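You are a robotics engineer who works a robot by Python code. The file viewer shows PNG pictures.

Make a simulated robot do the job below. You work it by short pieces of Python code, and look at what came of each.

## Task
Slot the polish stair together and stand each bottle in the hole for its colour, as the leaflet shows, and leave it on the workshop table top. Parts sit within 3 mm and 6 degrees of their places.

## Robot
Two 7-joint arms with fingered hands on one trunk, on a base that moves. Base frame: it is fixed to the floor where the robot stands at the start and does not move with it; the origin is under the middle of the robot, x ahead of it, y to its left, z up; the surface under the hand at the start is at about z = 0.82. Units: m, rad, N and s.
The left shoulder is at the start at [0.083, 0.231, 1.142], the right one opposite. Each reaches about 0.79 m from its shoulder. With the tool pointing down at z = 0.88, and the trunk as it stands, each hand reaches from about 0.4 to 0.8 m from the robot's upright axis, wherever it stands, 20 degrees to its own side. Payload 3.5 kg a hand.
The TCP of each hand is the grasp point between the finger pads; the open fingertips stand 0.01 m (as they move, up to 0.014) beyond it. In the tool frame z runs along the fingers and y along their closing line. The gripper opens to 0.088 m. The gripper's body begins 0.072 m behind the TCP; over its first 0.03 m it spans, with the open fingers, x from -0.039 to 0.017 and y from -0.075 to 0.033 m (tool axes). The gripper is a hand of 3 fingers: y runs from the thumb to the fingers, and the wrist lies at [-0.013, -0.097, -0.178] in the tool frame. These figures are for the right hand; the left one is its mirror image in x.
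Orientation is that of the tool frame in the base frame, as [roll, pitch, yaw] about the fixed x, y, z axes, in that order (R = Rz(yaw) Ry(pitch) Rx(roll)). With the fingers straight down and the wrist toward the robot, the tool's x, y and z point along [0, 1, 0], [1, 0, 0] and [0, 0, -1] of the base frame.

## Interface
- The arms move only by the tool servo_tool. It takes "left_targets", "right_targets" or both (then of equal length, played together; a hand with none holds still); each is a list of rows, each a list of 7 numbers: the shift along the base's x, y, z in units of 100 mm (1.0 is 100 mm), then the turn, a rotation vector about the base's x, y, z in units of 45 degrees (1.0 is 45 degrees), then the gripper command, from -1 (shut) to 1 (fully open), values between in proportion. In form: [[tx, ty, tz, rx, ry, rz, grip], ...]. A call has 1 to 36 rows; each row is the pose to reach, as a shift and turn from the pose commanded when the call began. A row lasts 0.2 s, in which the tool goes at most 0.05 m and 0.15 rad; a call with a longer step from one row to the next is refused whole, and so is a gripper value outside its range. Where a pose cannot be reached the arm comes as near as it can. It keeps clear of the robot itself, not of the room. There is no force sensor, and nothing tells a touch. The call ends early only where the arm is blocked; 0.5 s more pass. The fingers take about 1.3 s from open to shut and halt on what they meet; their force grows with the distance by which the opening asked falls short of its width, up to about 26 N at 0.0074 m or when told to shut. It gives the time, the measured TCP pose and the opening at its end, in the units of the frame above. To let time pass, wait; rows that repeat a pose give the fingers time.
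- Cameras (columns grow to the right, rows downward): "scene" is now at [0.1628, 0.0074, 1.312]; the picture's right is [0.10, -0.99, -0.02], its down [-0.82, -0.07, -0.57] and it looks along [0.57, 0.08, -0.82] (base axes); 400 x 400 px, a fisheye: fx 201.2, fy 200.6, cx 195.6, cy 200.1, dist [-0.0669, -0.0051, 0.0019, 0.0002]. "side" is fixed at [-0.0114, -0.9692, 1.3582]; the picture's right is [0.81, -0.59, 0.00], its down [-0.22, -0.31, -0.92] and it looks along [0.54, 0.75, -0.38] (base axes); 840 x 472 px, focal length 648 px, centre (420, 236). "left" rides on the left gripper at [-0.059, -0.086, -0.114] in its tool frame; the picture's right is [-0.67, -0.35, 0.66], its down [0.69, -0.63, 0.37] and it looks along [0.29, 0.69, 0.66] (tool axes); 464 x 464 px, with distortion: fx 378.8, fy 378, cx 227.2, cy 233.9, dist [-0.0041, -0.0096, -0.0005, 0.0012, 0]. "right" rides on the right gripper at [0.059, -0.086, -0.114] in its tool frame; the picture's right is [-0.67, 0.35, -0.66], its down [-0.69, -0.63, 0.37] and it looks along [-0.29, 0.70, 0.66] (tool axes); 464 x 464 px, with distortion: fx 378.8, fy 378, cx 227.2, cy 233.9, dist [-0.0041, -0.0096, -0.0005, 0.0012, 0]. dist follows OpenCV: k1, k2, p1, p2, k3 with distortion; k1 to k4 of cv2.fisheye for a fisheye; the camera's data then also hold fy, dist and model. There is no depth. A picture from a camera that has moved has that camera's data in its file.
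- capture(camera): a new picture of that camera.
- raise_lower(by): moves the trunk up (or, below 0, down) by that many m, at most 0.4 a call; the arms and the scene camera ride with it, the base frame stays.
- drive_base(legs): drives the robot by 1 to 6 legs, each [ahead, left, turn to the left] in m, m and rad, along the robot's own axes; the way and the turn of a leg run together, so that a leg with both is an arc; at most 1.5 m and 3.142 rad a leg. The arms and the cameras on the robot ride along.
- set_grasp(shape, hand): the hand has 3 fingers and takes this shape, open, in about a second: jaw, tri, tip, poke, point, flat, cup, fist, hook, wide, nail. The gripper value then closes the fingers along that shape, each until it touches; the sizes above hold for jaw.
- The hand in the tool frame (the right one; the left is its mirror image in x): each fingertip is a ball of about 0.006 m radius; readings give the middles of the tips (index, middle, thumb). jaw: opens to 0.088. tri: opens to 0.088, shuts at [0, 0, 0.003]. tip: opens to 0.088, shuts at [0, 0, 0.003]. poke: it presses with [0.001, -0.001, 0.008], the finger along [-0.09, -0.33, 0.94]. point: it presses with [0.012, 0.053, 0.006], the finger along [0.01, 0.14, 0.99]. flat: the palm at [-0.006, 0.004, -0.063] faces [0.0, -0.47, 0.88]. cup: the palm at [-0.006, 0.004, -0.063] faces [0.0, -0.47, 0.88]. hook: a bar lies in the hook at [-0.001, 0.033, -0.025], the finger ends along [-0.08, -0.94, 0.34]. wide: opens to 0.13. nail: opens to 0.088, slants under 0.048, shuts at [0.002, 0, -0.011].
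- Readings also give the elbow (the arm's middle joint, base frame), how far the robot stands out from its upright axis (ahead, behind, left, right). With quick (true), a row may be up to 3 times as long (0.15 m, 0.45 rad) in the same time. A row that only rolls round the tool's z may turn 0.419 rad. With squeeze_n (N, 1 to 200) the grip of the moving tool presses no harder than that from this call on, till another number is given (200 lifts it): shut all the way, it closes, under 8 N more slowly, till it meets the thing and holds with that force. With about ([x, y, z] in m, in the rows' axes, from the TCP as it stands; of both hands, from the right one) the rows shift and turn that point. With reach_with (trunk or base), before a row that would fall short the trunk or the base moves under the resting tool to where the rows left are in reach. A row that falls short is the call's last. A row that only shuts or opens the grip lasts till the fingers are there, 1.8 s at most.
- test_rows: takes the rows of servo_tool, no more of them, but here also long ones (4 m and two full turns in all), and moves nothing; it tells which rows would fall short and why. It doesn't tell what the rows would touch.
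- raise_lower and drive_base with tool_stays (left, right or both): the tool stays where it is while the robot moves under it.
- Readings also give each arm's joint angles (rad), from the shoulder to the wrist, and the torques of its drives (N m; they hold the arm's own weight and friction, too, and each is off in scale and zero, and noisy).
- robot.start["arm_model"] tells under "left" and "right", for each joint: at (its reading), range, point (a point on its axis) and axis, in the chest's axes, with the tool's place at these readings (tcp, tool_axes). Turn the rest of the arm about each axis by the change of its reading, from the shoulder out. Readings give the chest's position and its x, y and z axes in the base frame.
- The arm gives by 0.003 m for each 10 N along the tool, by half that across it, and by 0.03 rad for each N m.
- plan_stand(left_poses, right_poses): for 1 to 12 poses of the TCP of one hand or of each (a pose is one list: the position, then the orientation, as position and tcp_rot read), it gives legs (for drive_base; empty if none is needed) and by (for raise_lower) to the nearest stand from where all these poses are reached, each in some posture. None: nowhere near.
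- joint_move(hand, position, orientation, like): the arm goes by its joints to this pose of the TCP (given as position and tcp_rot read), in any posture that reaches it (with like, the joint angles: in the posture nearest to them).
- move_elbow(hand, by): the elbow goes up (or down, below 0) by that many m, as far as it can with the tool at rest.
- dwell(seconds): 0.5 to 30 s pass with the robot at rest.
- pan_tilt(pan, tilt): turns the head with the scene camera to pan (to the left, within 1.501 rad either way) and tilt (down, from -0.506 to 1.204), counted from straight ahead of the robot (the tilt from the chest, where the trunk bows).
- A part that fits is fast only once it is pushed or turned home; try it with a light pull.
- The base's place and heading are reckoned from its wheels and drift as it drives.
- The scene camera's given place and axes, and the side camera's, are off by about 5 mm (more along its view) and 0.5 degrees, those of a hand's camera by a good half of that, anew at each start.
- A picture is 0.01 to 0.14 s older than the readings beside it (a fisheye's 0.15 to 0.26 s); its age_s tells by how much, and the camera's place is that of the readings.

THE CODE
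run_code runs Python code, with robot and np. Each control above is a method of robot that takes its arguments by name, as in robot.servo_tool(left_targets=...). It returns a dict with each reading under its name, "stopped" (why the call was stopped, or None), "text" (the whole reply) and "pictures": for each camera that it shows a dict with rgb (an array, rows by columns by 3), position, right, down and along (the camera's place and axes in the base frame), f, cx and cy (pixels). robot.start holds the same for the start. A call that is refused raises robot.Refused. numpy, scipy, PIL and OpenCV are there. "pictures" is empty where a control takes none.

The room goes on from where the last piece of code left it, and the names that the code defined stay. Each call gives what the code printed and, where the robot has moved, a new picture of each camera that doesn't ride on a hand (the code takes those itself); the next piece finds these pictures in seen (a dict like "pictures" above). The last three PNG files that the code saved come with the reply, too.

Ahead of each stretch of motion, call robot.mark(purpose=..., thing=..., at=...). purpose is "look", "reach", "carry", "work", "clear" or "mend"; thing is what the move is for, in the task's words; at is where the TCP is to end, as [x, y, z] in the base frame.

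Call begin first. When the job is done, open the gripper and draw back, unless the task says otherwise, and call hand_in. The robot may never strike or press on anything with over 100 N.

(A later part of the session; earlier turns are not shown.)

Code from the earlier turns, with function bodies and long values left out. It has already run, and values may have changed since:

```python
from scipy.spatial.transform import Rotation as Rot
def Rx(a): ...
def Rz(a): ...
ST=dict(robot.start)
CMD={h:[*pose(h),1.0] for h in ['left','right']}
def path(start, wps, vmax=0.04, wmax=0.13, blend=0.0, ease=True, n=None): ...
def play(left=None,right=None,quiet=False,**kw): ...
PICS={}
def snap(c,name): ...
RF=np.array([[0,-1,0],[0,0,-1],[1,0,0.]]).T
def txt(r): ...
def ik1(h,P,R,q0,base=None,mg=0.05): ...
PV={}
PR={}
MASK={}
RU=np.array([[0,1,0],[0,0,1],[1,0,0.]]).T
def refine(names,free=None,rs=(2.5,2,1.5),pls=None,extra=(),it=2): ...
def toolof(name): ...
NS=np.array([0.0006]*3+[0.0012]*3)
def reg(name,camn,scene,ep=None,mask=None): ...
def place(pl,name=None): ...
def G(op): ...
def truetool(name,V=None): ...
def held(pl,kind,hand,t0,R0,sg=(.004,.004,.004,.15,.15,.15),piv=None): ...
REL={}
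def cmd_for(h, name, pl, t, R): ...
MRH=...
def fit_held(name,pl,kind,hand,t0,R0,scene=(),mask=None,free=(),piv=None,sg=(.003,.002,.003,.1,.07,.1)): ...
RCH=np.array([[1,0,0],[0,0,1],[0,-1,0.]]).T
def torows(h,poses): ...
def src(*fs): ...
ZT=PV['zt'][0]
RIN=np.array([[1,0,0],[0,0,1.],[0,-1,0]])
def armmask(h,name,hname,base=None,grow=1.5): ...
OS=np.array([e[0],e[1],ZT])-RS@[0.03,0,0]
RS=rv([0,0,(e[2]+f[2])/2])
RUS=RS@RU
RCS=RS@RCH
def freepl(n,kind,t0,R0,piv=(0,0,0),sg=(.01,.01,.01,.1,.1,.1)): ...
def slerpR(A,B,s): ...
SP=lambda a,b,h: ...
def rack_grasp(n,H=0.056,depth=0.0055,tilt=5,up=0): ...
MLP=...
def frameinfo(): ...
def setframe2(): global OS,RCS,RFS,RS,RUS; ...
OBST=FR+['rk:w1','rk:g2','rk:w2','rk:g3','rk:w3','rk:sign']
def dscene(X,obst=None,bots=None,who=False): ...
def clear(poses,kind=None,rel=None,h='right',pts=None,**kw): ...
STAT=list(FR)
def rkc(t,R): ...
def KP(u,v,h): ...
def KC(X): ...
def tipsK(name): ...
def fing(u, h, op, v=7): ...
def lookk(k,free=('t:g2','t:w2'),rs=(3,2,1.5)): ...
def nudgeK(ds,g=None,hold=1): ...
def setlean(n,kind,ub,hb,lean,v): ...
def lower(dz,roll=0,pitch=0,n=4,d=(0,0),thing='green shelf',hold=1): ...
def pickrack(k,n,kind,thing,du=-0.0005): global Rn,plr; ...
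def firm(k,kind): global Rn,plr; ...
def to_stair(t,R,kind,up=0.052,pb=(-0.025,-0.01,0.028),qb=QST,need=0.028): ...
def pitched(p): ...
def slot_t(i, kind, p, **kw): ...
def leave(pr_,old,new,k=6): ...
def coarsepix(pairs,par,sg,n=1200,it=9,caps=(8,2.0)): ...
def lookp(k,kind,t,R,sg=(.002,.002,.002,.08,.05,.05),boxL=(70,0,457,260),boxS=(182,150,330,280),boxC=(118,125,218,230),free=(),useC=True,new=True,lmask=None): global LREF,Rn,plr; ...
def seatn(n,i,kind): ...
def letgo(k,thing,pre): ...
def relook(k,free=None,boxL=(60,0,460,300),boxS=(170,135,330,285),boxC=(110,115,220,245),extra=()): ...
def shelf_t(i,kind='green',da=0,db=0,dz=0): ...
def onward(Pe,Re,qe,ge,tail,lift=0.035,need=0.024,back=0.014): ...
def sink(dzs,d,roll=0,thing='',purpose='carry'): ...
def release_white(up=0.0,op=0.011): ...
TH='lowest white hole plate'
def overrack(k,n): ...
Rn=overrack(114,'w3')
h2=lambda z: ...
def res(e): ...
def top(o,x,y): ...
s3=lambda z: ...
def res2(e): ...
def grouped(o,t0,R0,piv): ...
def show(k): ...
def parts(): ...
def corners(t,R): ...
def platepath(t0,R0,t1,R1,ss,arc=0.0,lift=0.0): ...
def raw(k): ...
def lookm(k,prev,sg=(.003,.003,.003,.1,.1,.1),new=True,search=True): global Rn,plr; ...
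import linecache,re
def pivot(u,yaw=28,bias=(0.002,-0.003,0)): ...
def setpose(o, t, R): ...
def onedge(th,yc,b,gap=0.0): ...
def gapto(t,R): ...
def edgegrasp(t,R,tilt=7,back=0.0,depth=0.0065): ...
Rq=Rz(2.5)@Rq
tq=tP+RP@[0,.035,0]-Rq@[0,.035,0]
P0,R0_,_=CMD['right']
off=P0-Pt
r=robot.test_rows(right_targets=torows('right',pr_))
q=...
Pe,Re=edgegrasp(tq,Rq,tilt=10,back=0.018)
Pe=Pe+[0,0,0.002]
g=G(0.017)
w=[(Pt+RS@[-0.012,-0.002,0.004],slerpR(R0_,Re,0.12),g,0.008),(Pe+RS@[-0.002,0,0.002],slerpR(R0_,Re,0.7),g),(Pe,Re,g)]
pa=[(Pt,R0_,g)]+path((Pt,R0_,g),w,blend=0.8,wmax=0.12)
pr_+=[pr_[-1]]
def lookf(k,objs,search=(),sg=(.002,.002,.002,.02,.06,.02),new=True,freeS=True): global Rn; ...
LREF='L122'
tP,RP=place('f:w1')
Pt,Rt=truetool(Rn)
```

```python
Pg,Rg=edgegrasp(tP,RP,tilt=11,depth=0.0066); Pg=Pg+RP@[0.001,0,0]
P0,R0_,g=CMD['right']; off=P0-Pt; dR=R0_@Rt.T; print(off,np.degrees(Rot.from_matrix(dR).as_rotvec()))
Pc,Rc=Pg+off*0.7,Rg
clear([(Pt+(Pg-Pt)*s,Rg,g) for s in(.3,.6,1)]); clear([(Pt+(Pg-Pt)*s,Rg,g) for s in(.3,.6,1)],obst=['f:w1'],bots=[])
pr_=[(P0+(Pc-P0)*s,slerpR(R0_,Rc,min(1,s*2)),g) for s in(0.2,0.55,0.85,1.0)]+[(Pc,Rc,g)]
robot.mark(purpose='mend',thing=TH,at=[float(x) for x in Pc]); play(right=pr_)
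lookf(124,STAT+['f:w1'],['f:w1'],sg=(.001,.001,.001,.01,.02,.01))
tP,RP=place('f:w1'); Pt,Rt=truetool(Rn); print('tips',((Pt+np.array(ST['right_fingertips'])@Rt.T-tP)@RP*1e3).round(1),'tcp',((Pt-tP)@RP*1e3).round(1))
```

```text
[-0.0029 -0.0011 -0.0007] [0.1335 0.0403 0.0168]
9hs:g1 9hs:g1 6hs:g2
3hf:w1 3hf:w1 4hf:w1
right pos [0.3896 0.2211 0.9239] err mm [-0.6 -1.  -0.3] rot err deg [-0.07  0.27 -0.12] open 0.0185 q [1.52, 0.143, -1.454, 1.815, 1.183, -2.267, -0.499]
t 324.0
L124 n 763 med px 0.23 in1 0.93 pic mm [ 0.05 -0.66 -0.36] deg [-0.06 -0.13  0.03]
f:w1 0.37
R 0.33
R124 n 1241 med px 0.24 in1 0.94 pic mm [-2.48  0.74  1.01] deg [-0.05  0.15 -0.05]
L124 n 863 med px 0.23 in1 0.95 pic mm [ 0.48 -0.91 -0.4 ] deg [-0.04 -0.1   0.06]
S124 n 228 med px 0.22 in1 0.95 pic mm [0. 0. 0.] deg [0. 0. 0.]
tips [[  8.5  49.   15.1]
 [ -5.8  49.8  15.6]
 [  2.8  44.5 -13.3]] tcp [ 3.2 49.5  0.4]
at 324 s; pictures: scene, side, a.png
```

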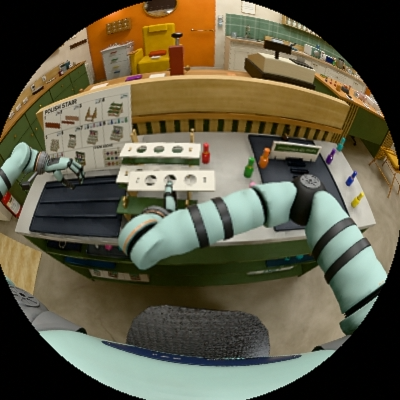

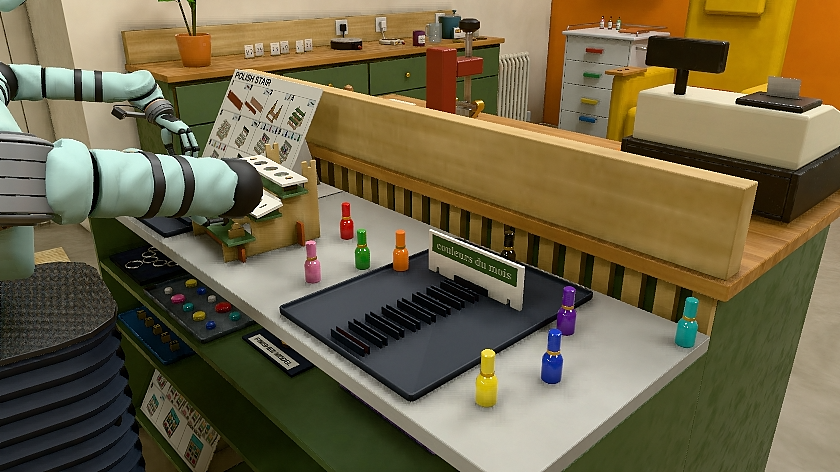

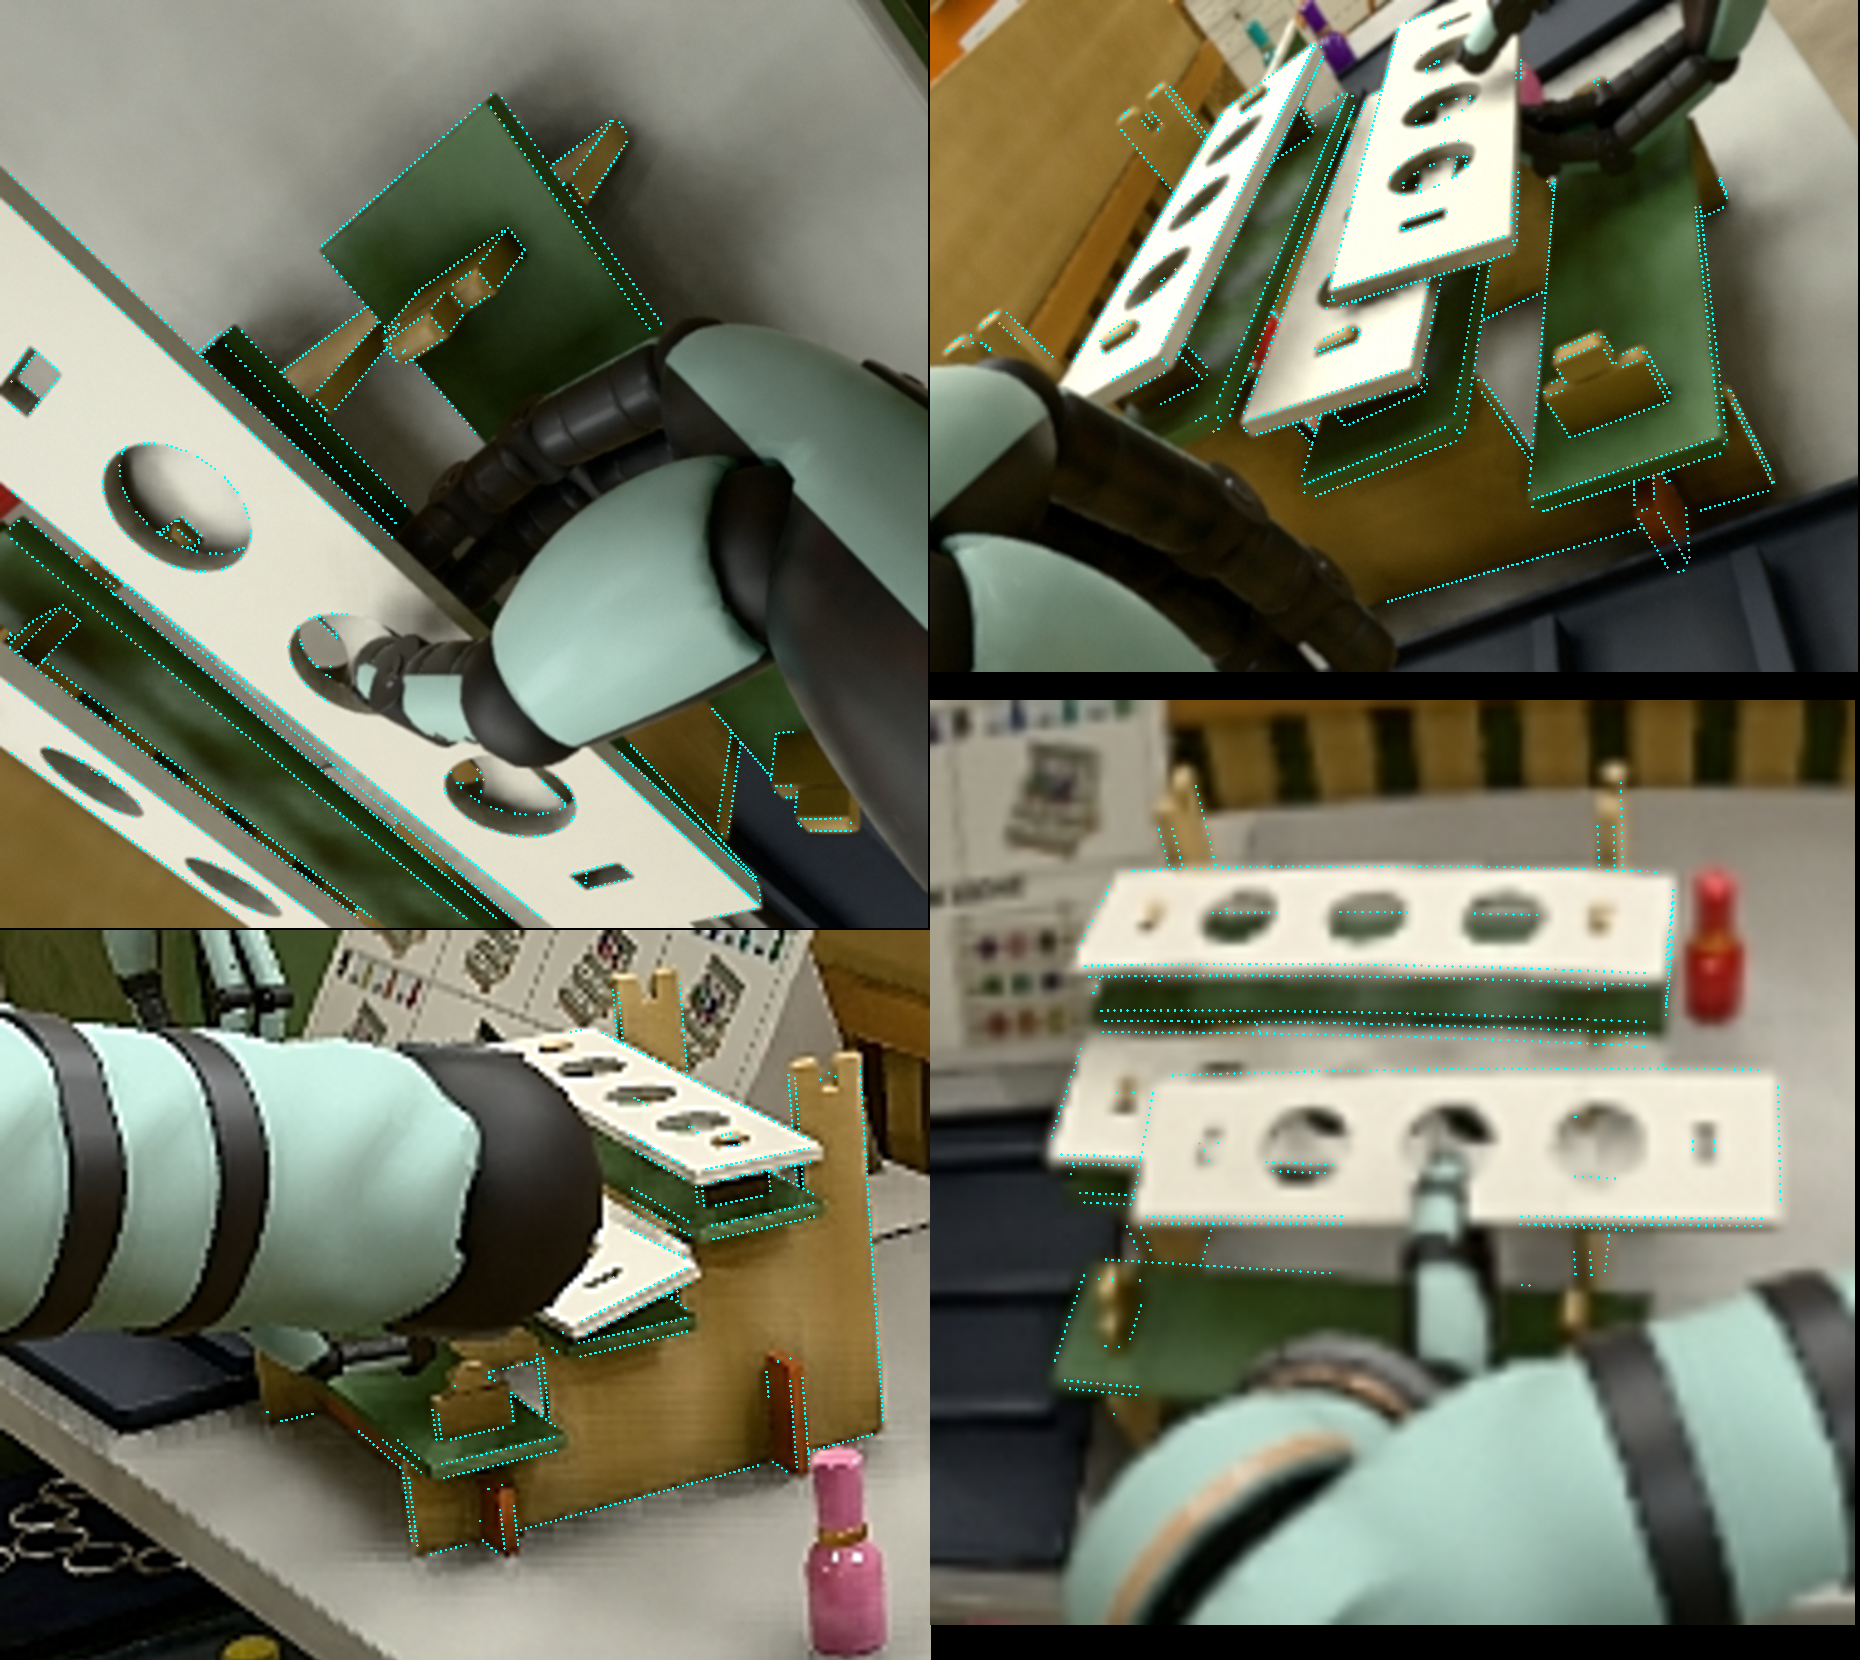

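```python
P0,R0_,_=CMD['right']; g1=G(0.001)
robot.mark(purpose='mend',thing=TH,at=[float(x) for x in P0+[0,0,0.007]])
play(right=[(P0,R0_,g1),(P0,R0_,g1)]+[(P0+[0,0,z],R0_,g1) for z in(0.002,0.005,0.007,0.007)]); print(ST['right_opening'],ST['right_fingertips'])
held('h:r124','white','right',Rt.T@(tP-Pt),Rt.T@RP)
PV['pic:L117'][:]=PV['pic:L123']
tP,RP=lookm(125,'h:r124',sg=(.002,.002,.002,.08,.05,.05),search=False); parts()
```

```text
right pos [0.3889 0.2224 0.9294] err mm [-1.3  0.3 -1.8] rot err deg [-0.07  0.32 -0.06] open 0.0011 q [1.529, 0.141, -1.438, 1.82, 1.208, -2.286, -0.496]
t 326.0
0.0011 [[0.0046, 0.0051, 0.0025], [-0.0102, 0.0044, 0.0024], [0.0, -0.0072, 0.0022]]
plate 0.25 [-0.004 -0.    -0.005 -0.095  0.002  0.072]
R125 n 903 med px 0.20 in1 0.94 pic mm [-0.75  1.33 -0.55] deg [0.17 0.16 0.19]
L125 n 847 med px 0.27 in1 0.91 pic mm [-0.08 -0.43 -0.44] deg [ 0.01 -0.13  0.1 ]
S125 n 240 med px 0.21 in1 0.96 pic mm [0. 0. 0.] deg [0. 0. 0.]
tips in part frame [[8.4, 47.4, 5.5], [-6.4, 47.6, 5.9], [2.9, 46.6, -6.4]]
[[0.0046, 0.0051, 0.0025], [-0.0102, 0.0044, 0.0024], [0.0, -0.0072, 0.0022]] in hand deg [5.5 0.5 4. ]
frame [0.3431 0.2655 0.8212] 1.32 spacing 170.26
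corners [[89.0, 71.0, 123.0], [33.0, 68.0, 116.0], [100.0, -149.0, 111.0], [44.0, -151.0, 104.0]] rot [ 3.4 -7.4  2.7] tcp [ 45.3 -44.4 109.8]
s:cL [[0.0, 84.9, -0.9], [210.0, 85.6, -0.9], [195.0, 85.4, 169.1]]
s:cR [[-0.7, -85.7, -0.4], [209.3, -84.6, -1.9], [195.5, -84.5, 168.2]]
t:railF2 [[31.6, -79.2, -3.9], [28.3, 90.6, 3.2]] [ 2.39 -0.45  1.09]
t:railB2 [[158.5, -87.1, 0.6], [159.0, 82.9, -1.2]] [-0.6  -0.2  -0.17]
s:g3 [[150.1, 85.0, 114.8], [150.5, -85.0, 115.0]] [-0.07 -0.63  0.15]
s:g2 [[89.8, 84.6, 78.4], [89.9, -85.4, 78.9]] [-0.18  0.02  0.05]
s:g1 [[29.8, 84.5, 42.1], [30.2, -85.5, 42.9]] [-0.27  0.93  0.15]
s:w3 [[150.2, 85.6, 138.2], [150.7, -84.4, 138.2]] [-0.02 -0.07  0.19]
s:w2 [[91.3, 86.2, 105.3], [90.5, -83.8, 105.5]] [-0.08 -8.66 -0.27]
at 326 s; pictures: scene, side, a.png
```

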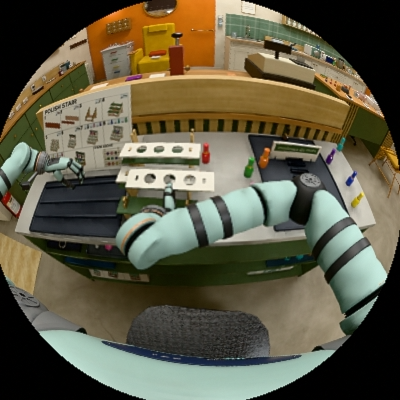

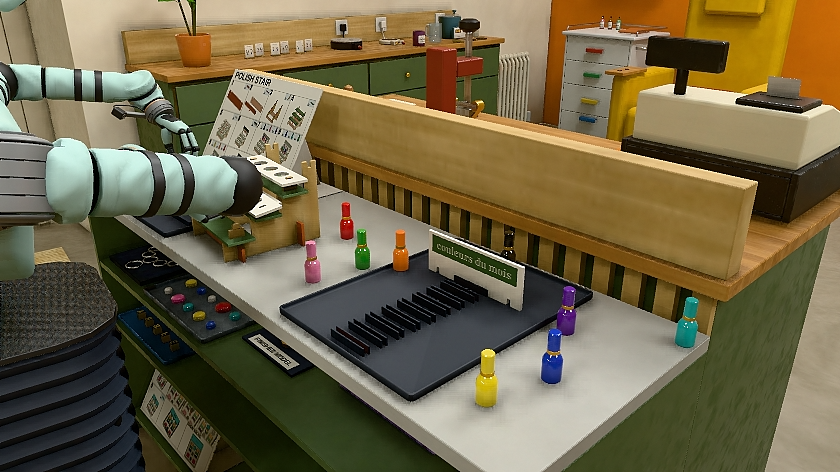

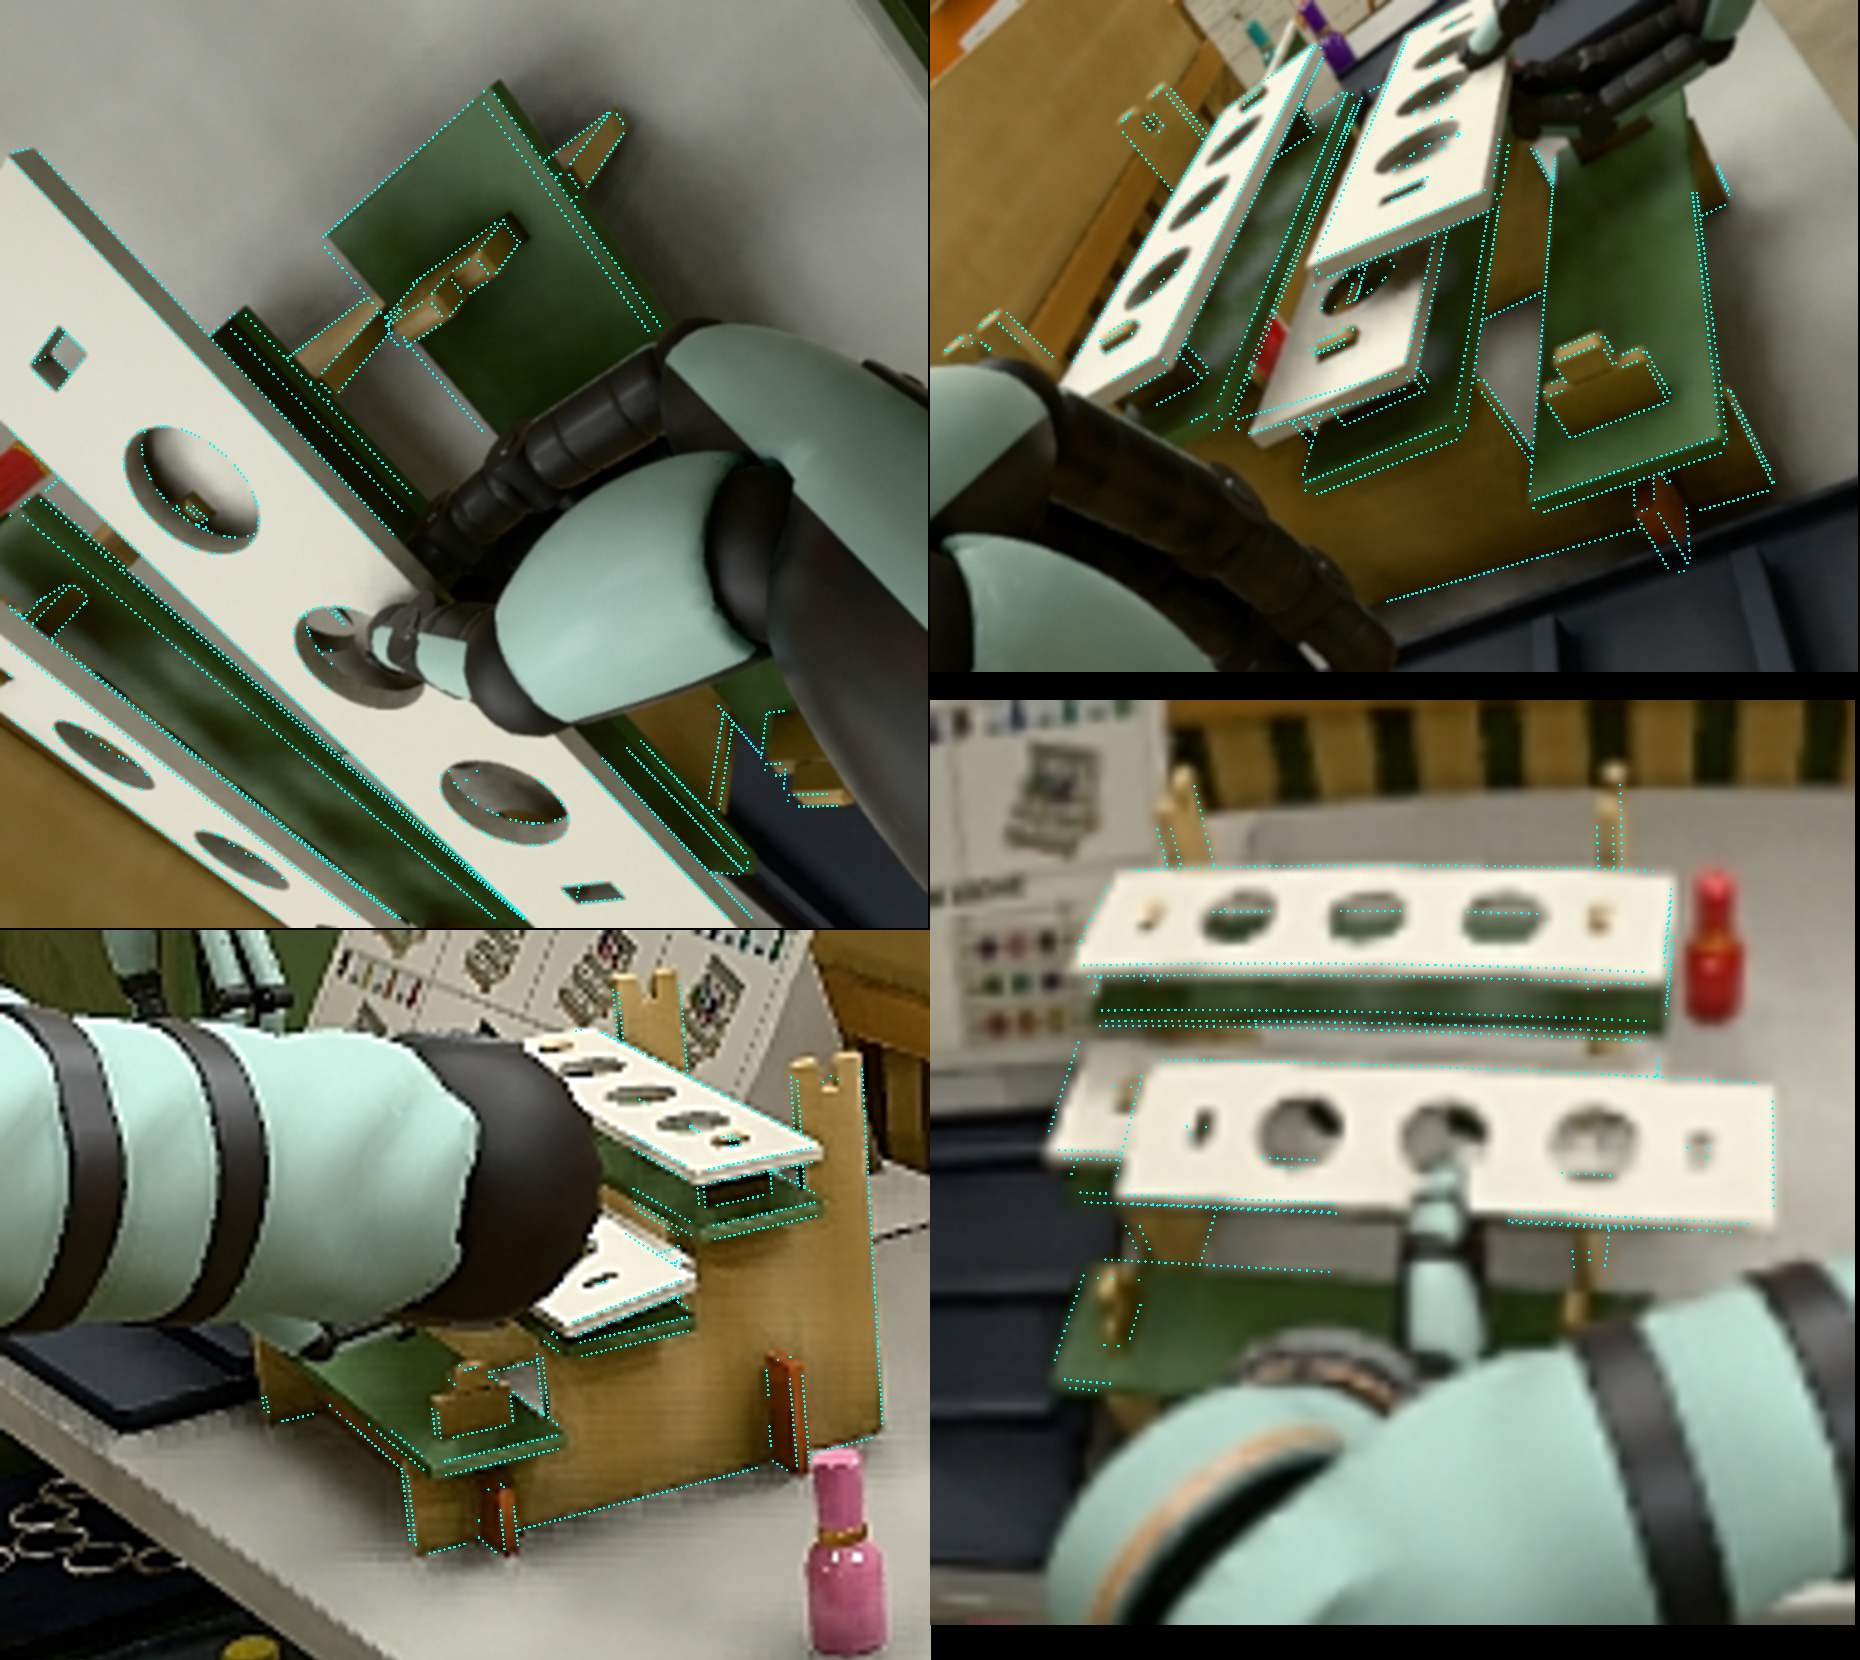

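```python
def nominal():
    for i,o in enumerate(('s:g1','s:g2','s:g3')): setpose(o,shelf_t(i,'green'),RFS)
    for i,o in ((1,'s:w2'),(2,'s:w3')): setpose(o,shelf_t(i,'white'),RFS)
    for o,b in (('s:cL',.085),('s:cR',-.085)): setpose(o,SP(0,b,0),RCS)
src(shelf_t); print(place('s:cL')[1].round(2),RCS.round(2))
nominal()
lookf(125,STAT,[],new=False)
tP,RP=lookm(125,'h:r125',sg=(.001,.001,.001,.02,.02,.02),new=False,search=True); parts()
```

```text
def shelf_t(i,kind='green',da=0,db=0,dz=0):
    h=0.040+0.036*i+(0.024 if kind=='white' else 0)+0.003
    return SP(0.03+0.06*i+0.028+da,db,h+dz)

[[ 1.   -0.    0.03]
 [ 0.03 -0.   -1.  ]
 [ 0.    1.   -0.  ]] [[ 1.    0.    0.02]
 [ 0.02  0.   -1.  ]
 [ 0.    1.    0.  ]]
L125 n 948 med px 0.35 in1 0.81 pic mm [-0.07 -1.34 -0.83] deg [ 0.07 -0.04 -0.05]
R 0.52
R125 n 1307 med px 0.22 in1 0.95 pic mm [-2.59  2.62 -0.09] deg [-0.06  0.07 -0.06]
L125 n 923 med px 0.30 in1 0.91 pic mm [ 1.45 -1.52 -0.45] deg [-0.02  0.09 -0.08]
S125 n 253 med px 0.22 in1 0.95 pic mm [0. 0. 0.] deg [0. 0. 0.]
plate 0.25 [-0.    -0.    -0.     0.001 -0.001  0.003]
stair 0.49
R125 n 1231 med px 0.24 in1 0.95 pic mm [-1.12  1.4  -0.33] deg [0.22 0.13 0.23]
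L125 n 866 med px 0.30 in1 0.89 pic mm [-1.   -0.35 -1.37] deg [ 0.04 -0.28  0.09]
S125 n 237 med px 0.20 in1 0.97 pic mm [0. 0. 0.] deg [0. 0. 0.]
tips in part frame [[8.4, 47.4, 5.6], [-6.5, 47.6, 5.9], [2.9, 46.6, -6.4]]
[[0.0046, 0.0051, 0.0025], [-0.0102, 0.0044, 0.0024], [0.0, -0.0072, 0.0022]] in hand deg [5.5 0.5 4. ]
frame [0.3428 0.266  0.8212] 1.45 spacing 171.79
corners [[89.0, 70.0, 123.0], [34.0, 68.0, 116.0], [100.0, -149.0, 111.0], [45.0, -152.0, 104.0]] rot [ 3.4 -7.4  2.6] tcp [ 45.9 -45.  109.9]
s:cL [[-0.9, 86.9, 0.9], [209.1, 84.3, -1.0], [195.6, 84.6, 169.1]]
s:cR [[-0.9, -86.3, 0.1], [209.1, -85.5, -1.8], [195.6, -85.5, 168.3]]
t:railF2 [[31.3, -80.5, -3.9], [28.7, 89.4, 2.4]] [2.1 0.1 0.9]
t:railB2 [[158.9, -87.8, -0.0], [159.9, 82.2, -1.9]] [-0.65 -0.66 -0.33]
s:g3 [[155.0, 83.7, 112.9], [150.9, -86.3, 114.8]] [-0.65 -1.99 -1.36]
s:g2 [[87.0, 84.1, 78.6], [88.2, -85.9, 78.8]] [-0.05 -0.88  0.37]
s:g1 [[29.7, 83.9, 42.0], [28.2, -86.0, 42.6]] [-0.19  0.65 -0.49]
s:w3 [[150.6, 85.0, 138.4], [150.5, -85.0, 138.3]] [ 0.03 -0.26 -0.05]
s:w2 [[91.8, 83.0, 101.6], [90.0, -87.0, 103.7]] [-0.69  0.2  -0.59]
at 326 s; pictures: a.png
```

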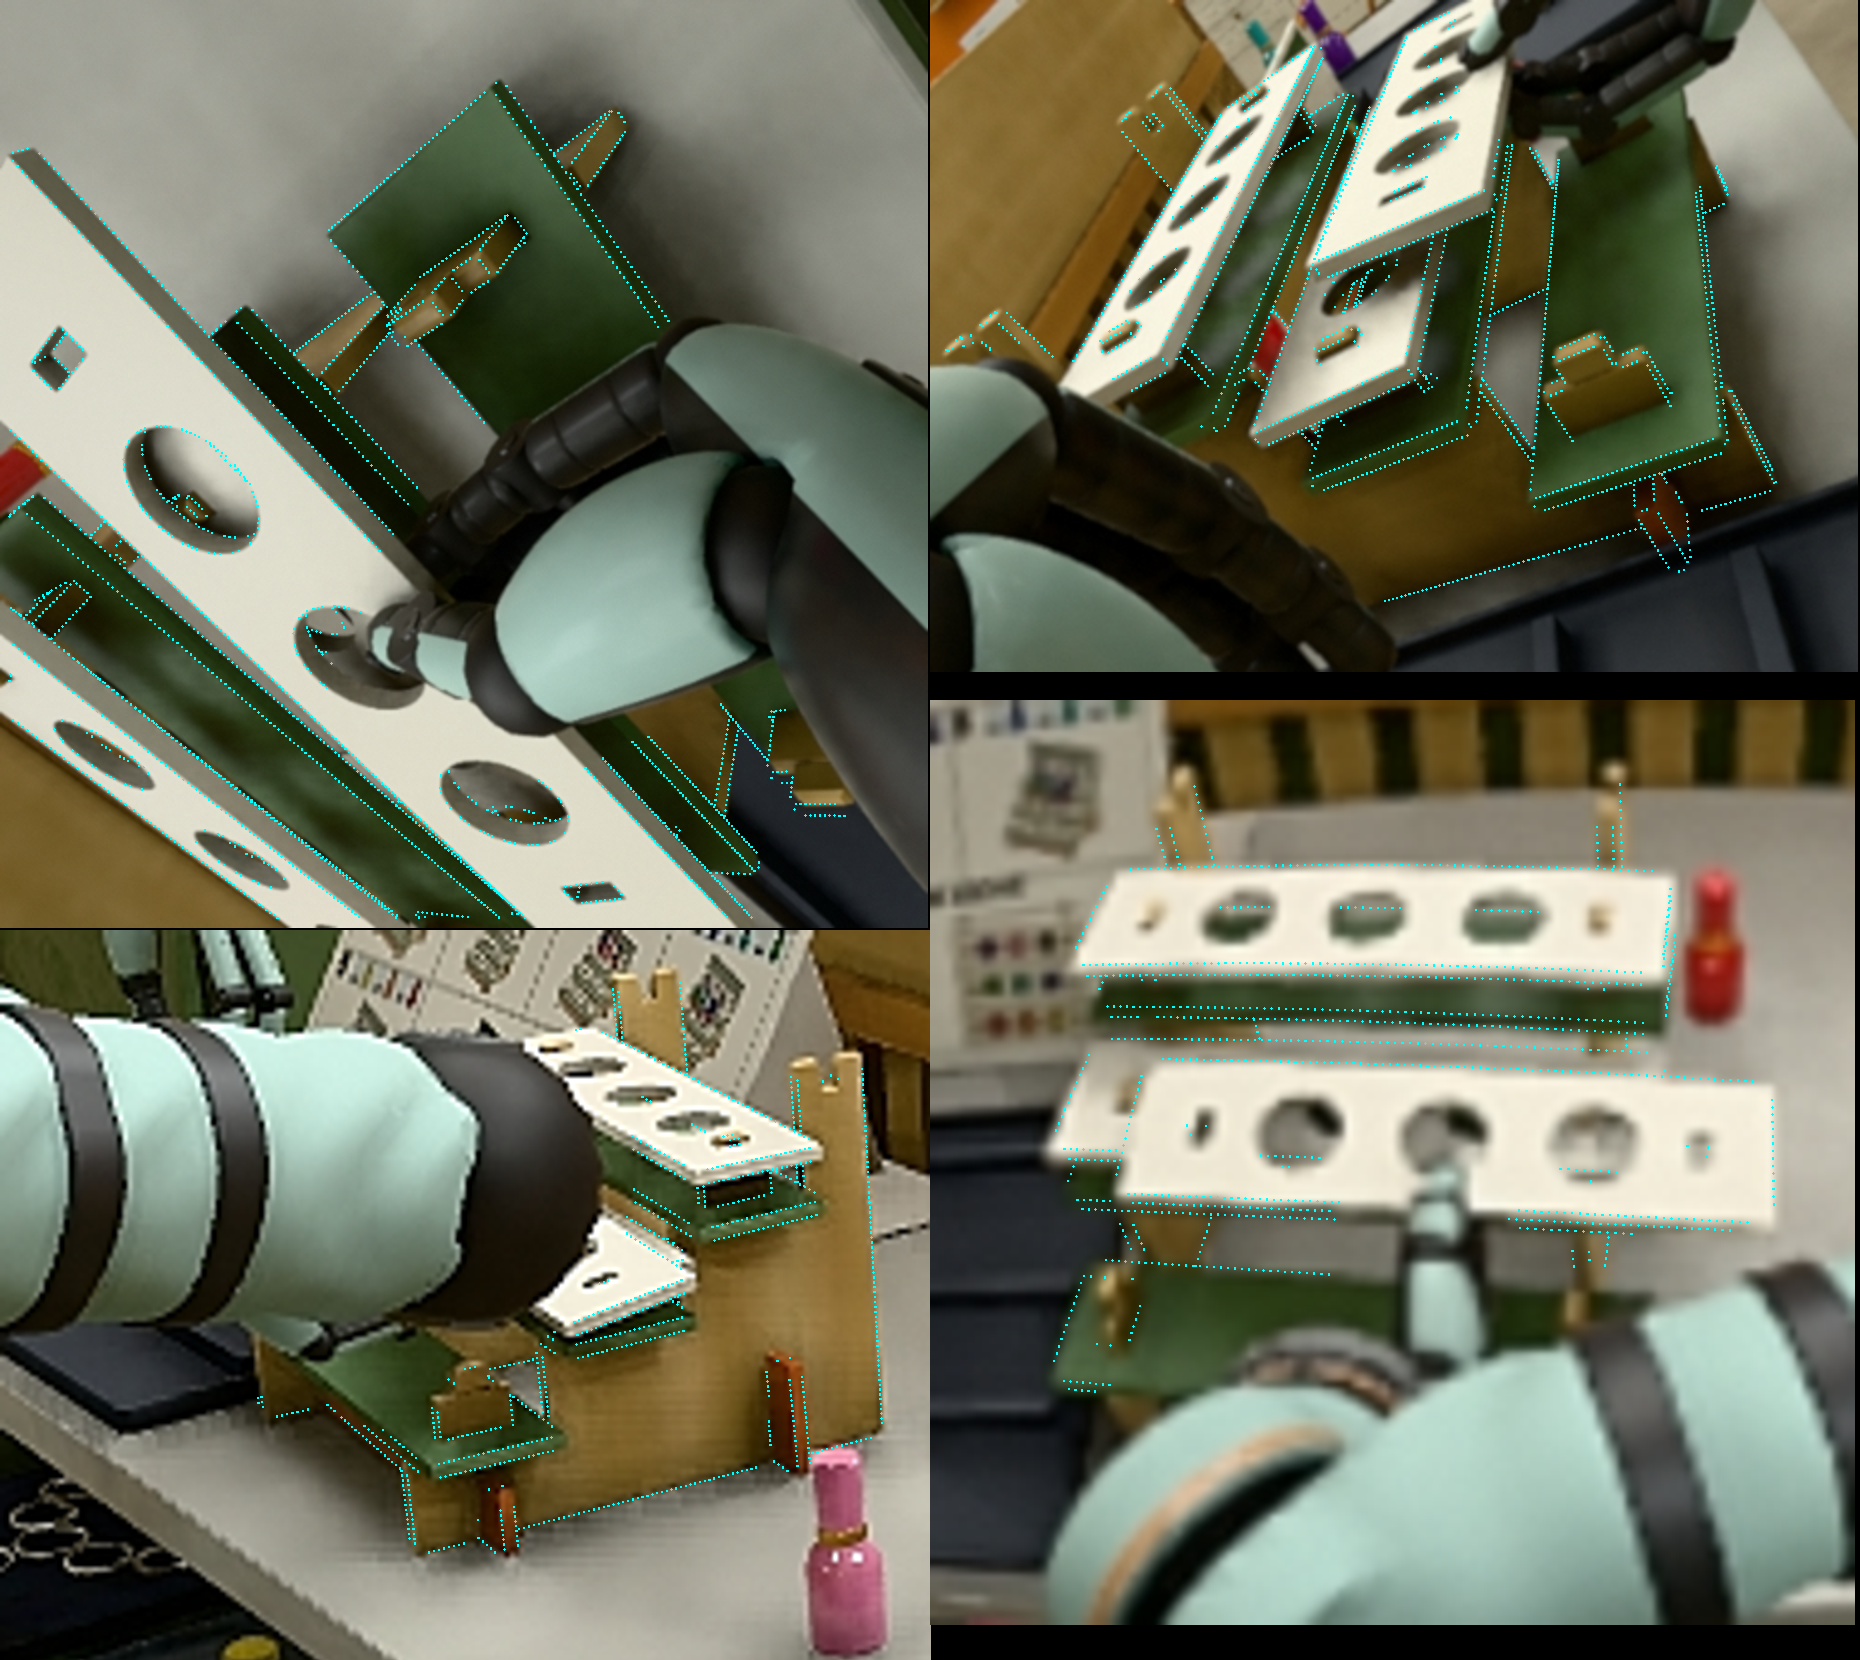

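```python
def useframe(o,yaw):
    global RS,OS,RUS,RCS,RFS
    RS=Rz(yaw); OS=np.r_[o,ZT]; RUS=RS@RU; RCS=RS@RCH; RFS=RS@RF@RIN
useframe((0.3427,0.2650),1.38); nominal()
for o,a in (('t:railF2',0.030),('t:railB2',0.159)):
    t,R=place(o); setpose(o,SP(a,0.002 if o=='t:railF2' else -0.001,0),RUS if (R[:,0]@RUS[:,0])>0 else Rz(180)@RUS)
lookf(125,STAT,[],new=False,freeS=False)
plr='h:r125'; tP,RP=place(plr,'R125'); print(corners(tP,RP))
c0=tP+RP@[0,.028,0]
def atc(c,R): return c-R@[0,.028,0],R
Ra=slerpR(RP,pitched(-6),0.8)
wp=[atc(c0+RS@[-0.002,0,0.008],Ra),atc(c0+RS@[-0.030,0.010,0.008],pitched(-4)),atc(SP(0.013,-0.008,0.108),pitched(1)),(slot_t(0,'white',5,da=-0.013,dz=0.024),pitched(5))]
g1=CMD['right'][2]
w=[cmd_for('right','R125',plr,t,R)+(g1,v) for (t,R),v in zip(wp,(0.004,0.012,0.012,0.008))]
pr_=path(CMD['right'],w,blend=0.8,wmax=0.06); pr_+=[pr_[-1]]
Pt,Rt=truetool('R125'); off=CMD['right'][0]-Pt; print(off,len(pr_))
clear([(p-off,r,g) for p,r,g in pr_],'white',REL[plr](PV))
r=robot.test_rows(right_targets=torows('right',pr_)); print(txt(r))
q=ST['right_joint angles']
for p in pr_[1::3]:
    q,e=ik1('right',p[0],p[1],q); print(np.round(q,2),round(e,5))
```

```text
L125 n 954 med px 0.35 in1 0.81 pic mm [ 0.51 -1.79 -0.61] deg [ 0.07  0.   -0.06]
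R 0.51
R125 n 1305 med px 0.22 in1 0.95 pic mm [-2.95  3.11  0.19] deg [-0.03 -0.06 -0.12]
L125 n 933 med px 0.29 in1 0.91 pic mm [ 0.56 -1.82 -0.6 ] deg [ 0.08  0.02 -0.06]
S125 n 256 med px 0.21 in1 0.94 pic mm [0. 0. 0.] deg [0. 0. 0.]
[[92.0, 71.0, 124.0], [36.0, 69.0, 117.0], [102.0, -148.0, 111.0], [46.0, -150.0, 104.0]]
[-0.0015 -0.0001 -0.0007] 13
2ps:w2 6hs:w2 10hs:w2 12ps:cR 14ps:cR 13ps:w2 9ps:w2 12ps:w2 15ps:w2 16ps:w2 16ps:w2 14ps:cR 14ps:cR
every row is in reach
[ 1.54  0.13 -1.43  1.8   1.25 -2.33 -0.48] 0.0
[ 1.54  0.07 -1.4   1.8   1.42 -2.49 -0.36] 0.0
[ 1.55 -0.01 -1.38  1.76  1.54 -2.55 -0.29] 0.0
[ 1.51 -0.05 -1.35  1.69  1.51 -2.48 -0.38] 0.0
at 326 s; pictures: scene, side, a.png
```

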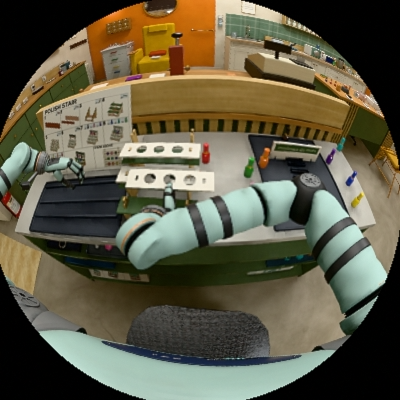

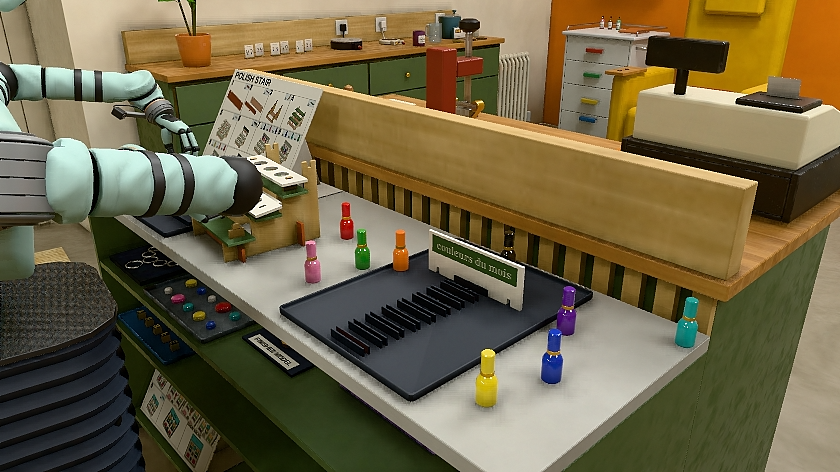

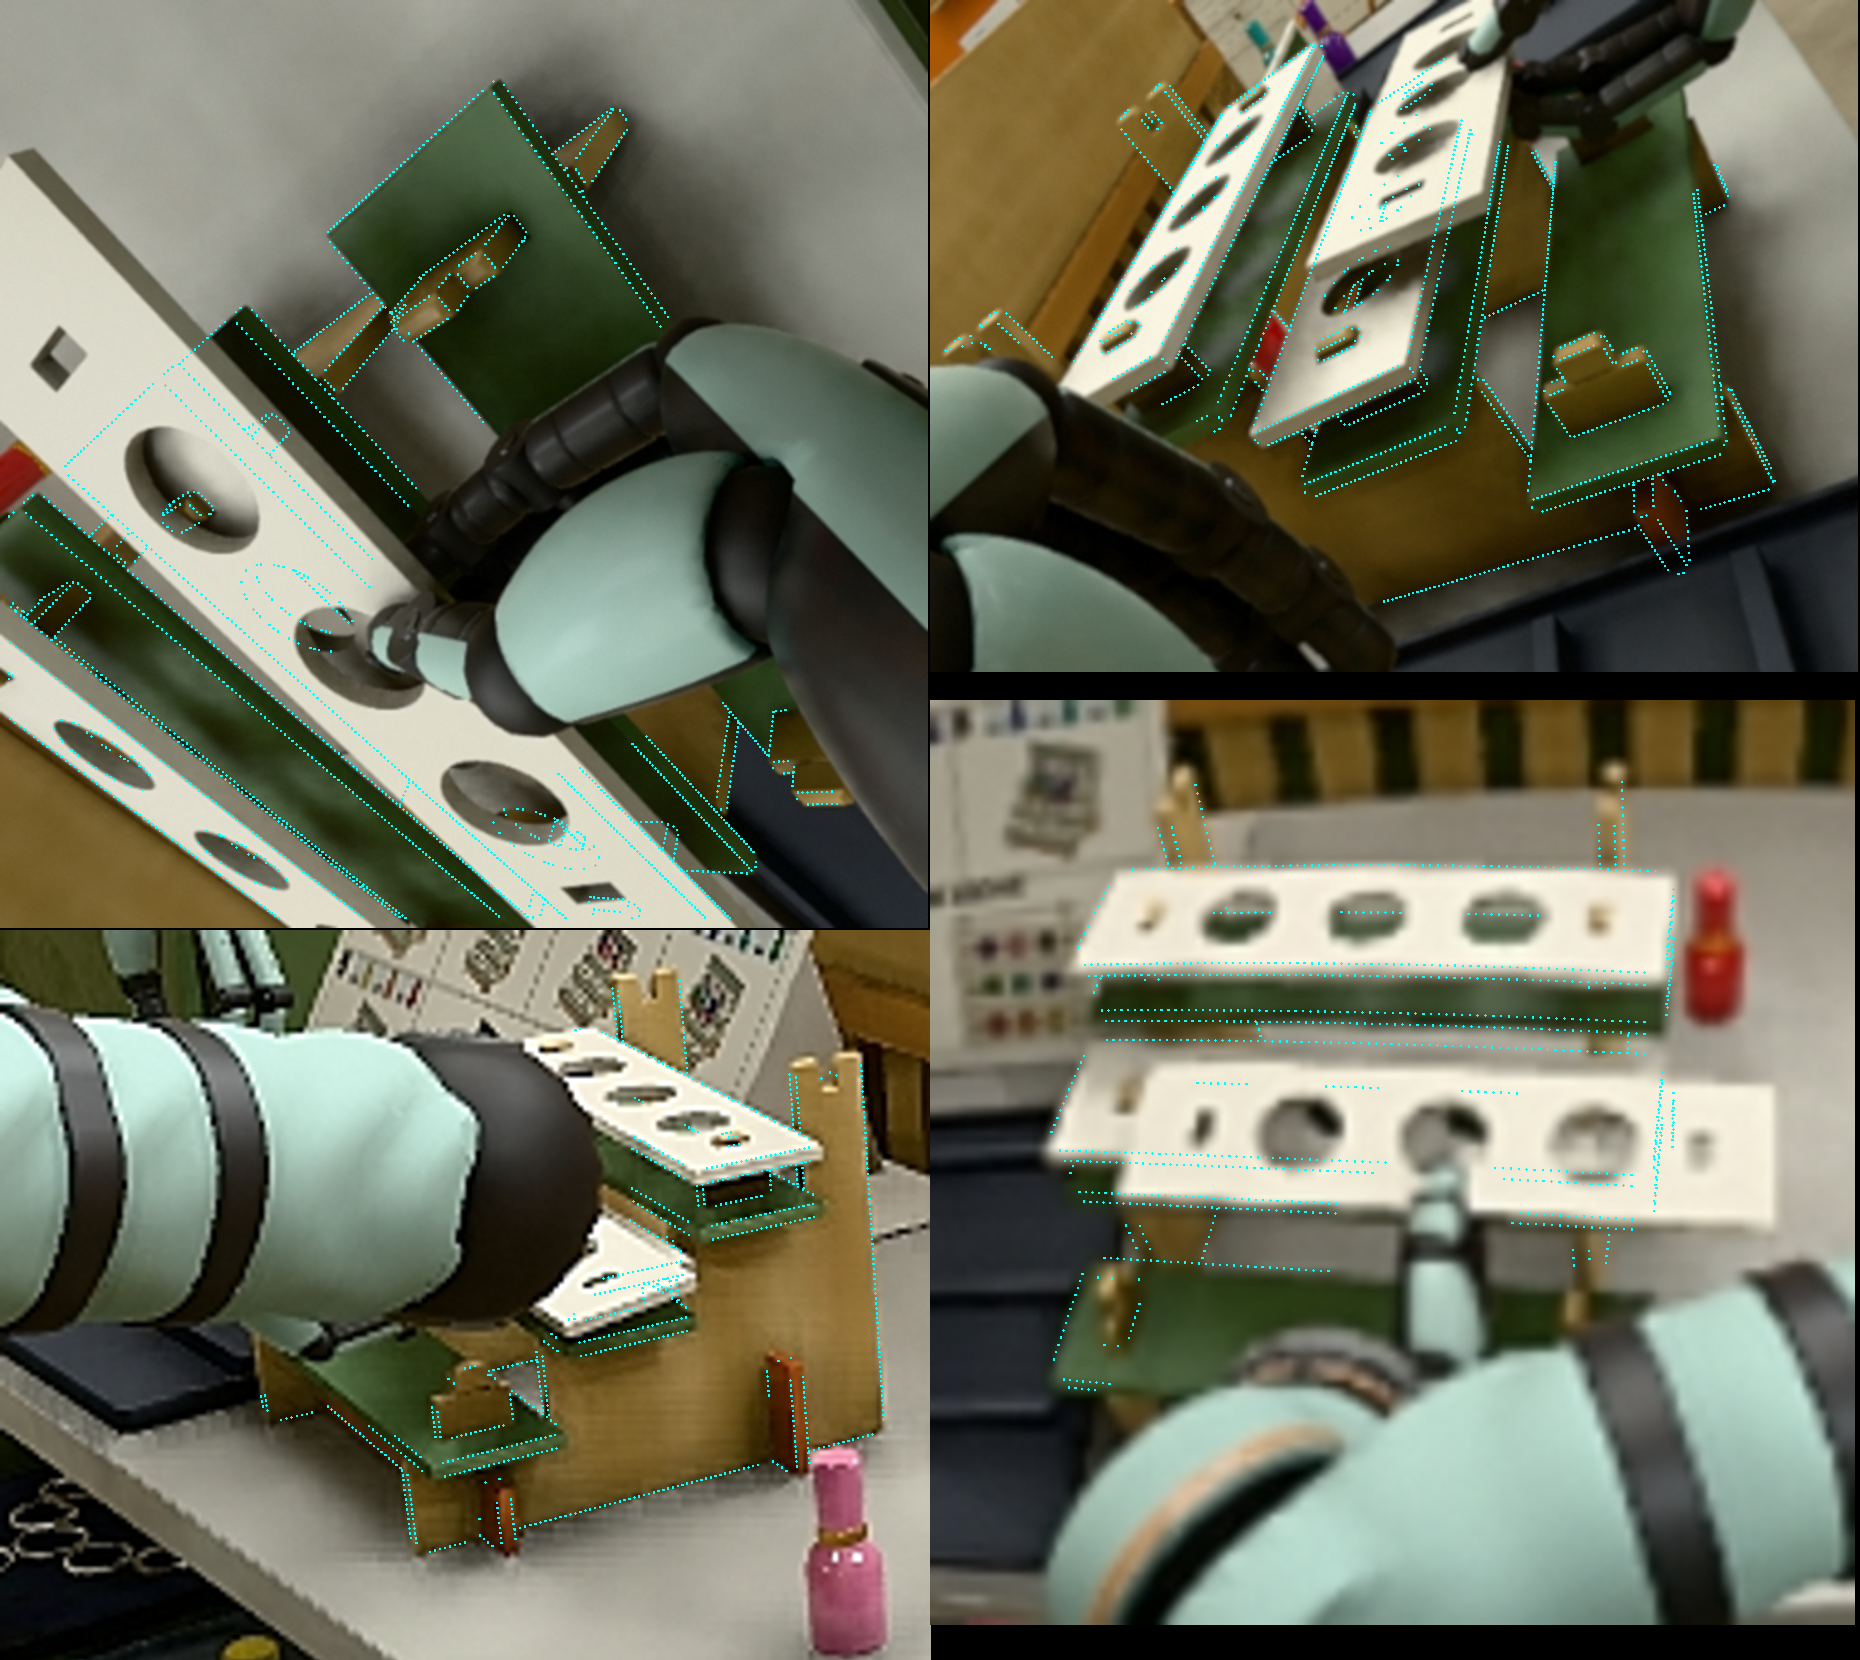

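```python
print(np.round(robot.start['arm_model']['right']['range'],2).tolist())
for k in (94,96,98,117): st=PICS['R%d'%k]['st']; print(k,st['right_position'],st['right_tcp_rot'],st['right_joint angles'],st['right_elbow'],st['chest position'])
print(ST['right_elbow'],pr_[-1][0],Rot.from_matrix(pr_[-1][1]).as_euler('xyz'))
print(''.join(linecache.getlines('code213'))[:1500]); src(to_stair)
```

```text
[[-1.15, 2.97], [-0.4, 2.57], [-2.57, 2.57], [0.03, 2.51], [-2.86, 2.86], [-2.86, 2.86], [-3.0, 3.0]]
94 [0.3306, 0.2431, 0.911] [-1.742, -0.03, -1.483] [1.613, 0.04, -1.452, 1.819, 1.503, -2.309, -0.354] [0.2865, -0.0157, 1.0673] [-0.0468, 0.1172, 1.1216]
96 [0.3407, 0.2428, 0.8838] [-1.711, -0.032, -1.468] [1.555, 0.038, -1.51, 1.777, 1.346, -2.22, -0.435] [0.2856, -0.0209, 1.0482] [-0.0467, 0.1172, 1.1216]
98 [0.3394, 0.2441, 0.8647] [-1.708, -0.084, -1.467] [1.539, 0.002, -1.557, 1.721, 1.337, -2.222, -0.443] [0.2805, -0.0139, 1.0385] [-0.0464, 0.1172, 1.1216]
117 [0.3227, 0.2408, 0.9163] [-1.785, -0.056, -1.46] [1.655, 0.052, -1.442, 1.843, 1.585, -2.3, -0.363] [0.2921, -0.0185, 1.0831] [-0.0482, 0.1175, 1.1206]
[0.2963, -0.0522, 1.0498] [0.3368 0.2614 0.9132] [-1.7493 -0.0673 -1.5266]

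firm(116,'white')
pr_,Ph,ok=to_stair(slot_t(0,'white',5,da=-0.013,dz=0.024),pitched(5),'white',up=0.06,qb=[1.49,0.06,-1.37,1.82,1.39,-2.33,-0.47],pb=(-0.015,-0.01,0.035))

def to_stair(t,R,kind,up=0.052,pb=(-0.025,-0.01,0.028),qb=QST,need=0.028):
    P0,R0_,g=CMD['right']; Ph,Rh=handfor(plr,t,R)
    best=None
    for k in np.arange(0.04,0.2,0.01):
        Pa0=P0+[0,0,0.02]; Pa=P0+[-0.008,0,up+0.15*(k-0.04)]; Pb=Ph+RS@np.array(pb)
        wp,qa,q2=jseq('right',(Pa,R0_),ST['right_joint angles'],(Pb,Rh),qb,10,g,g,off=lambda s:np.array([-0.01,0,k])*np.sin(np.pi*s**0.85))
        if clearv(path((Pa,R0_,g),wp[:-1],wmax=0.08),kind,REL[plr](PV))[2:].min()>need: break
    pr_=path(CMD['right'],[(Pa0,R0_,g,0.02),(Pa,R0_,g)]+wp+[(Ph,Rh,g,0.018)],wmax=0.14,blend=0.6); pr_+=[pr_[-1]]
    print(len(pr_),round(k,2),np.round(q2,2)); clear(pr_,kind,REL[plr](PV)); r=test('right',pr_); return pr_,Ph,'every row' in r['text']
at 326 s; pictures: none, as the robot has not moved
```

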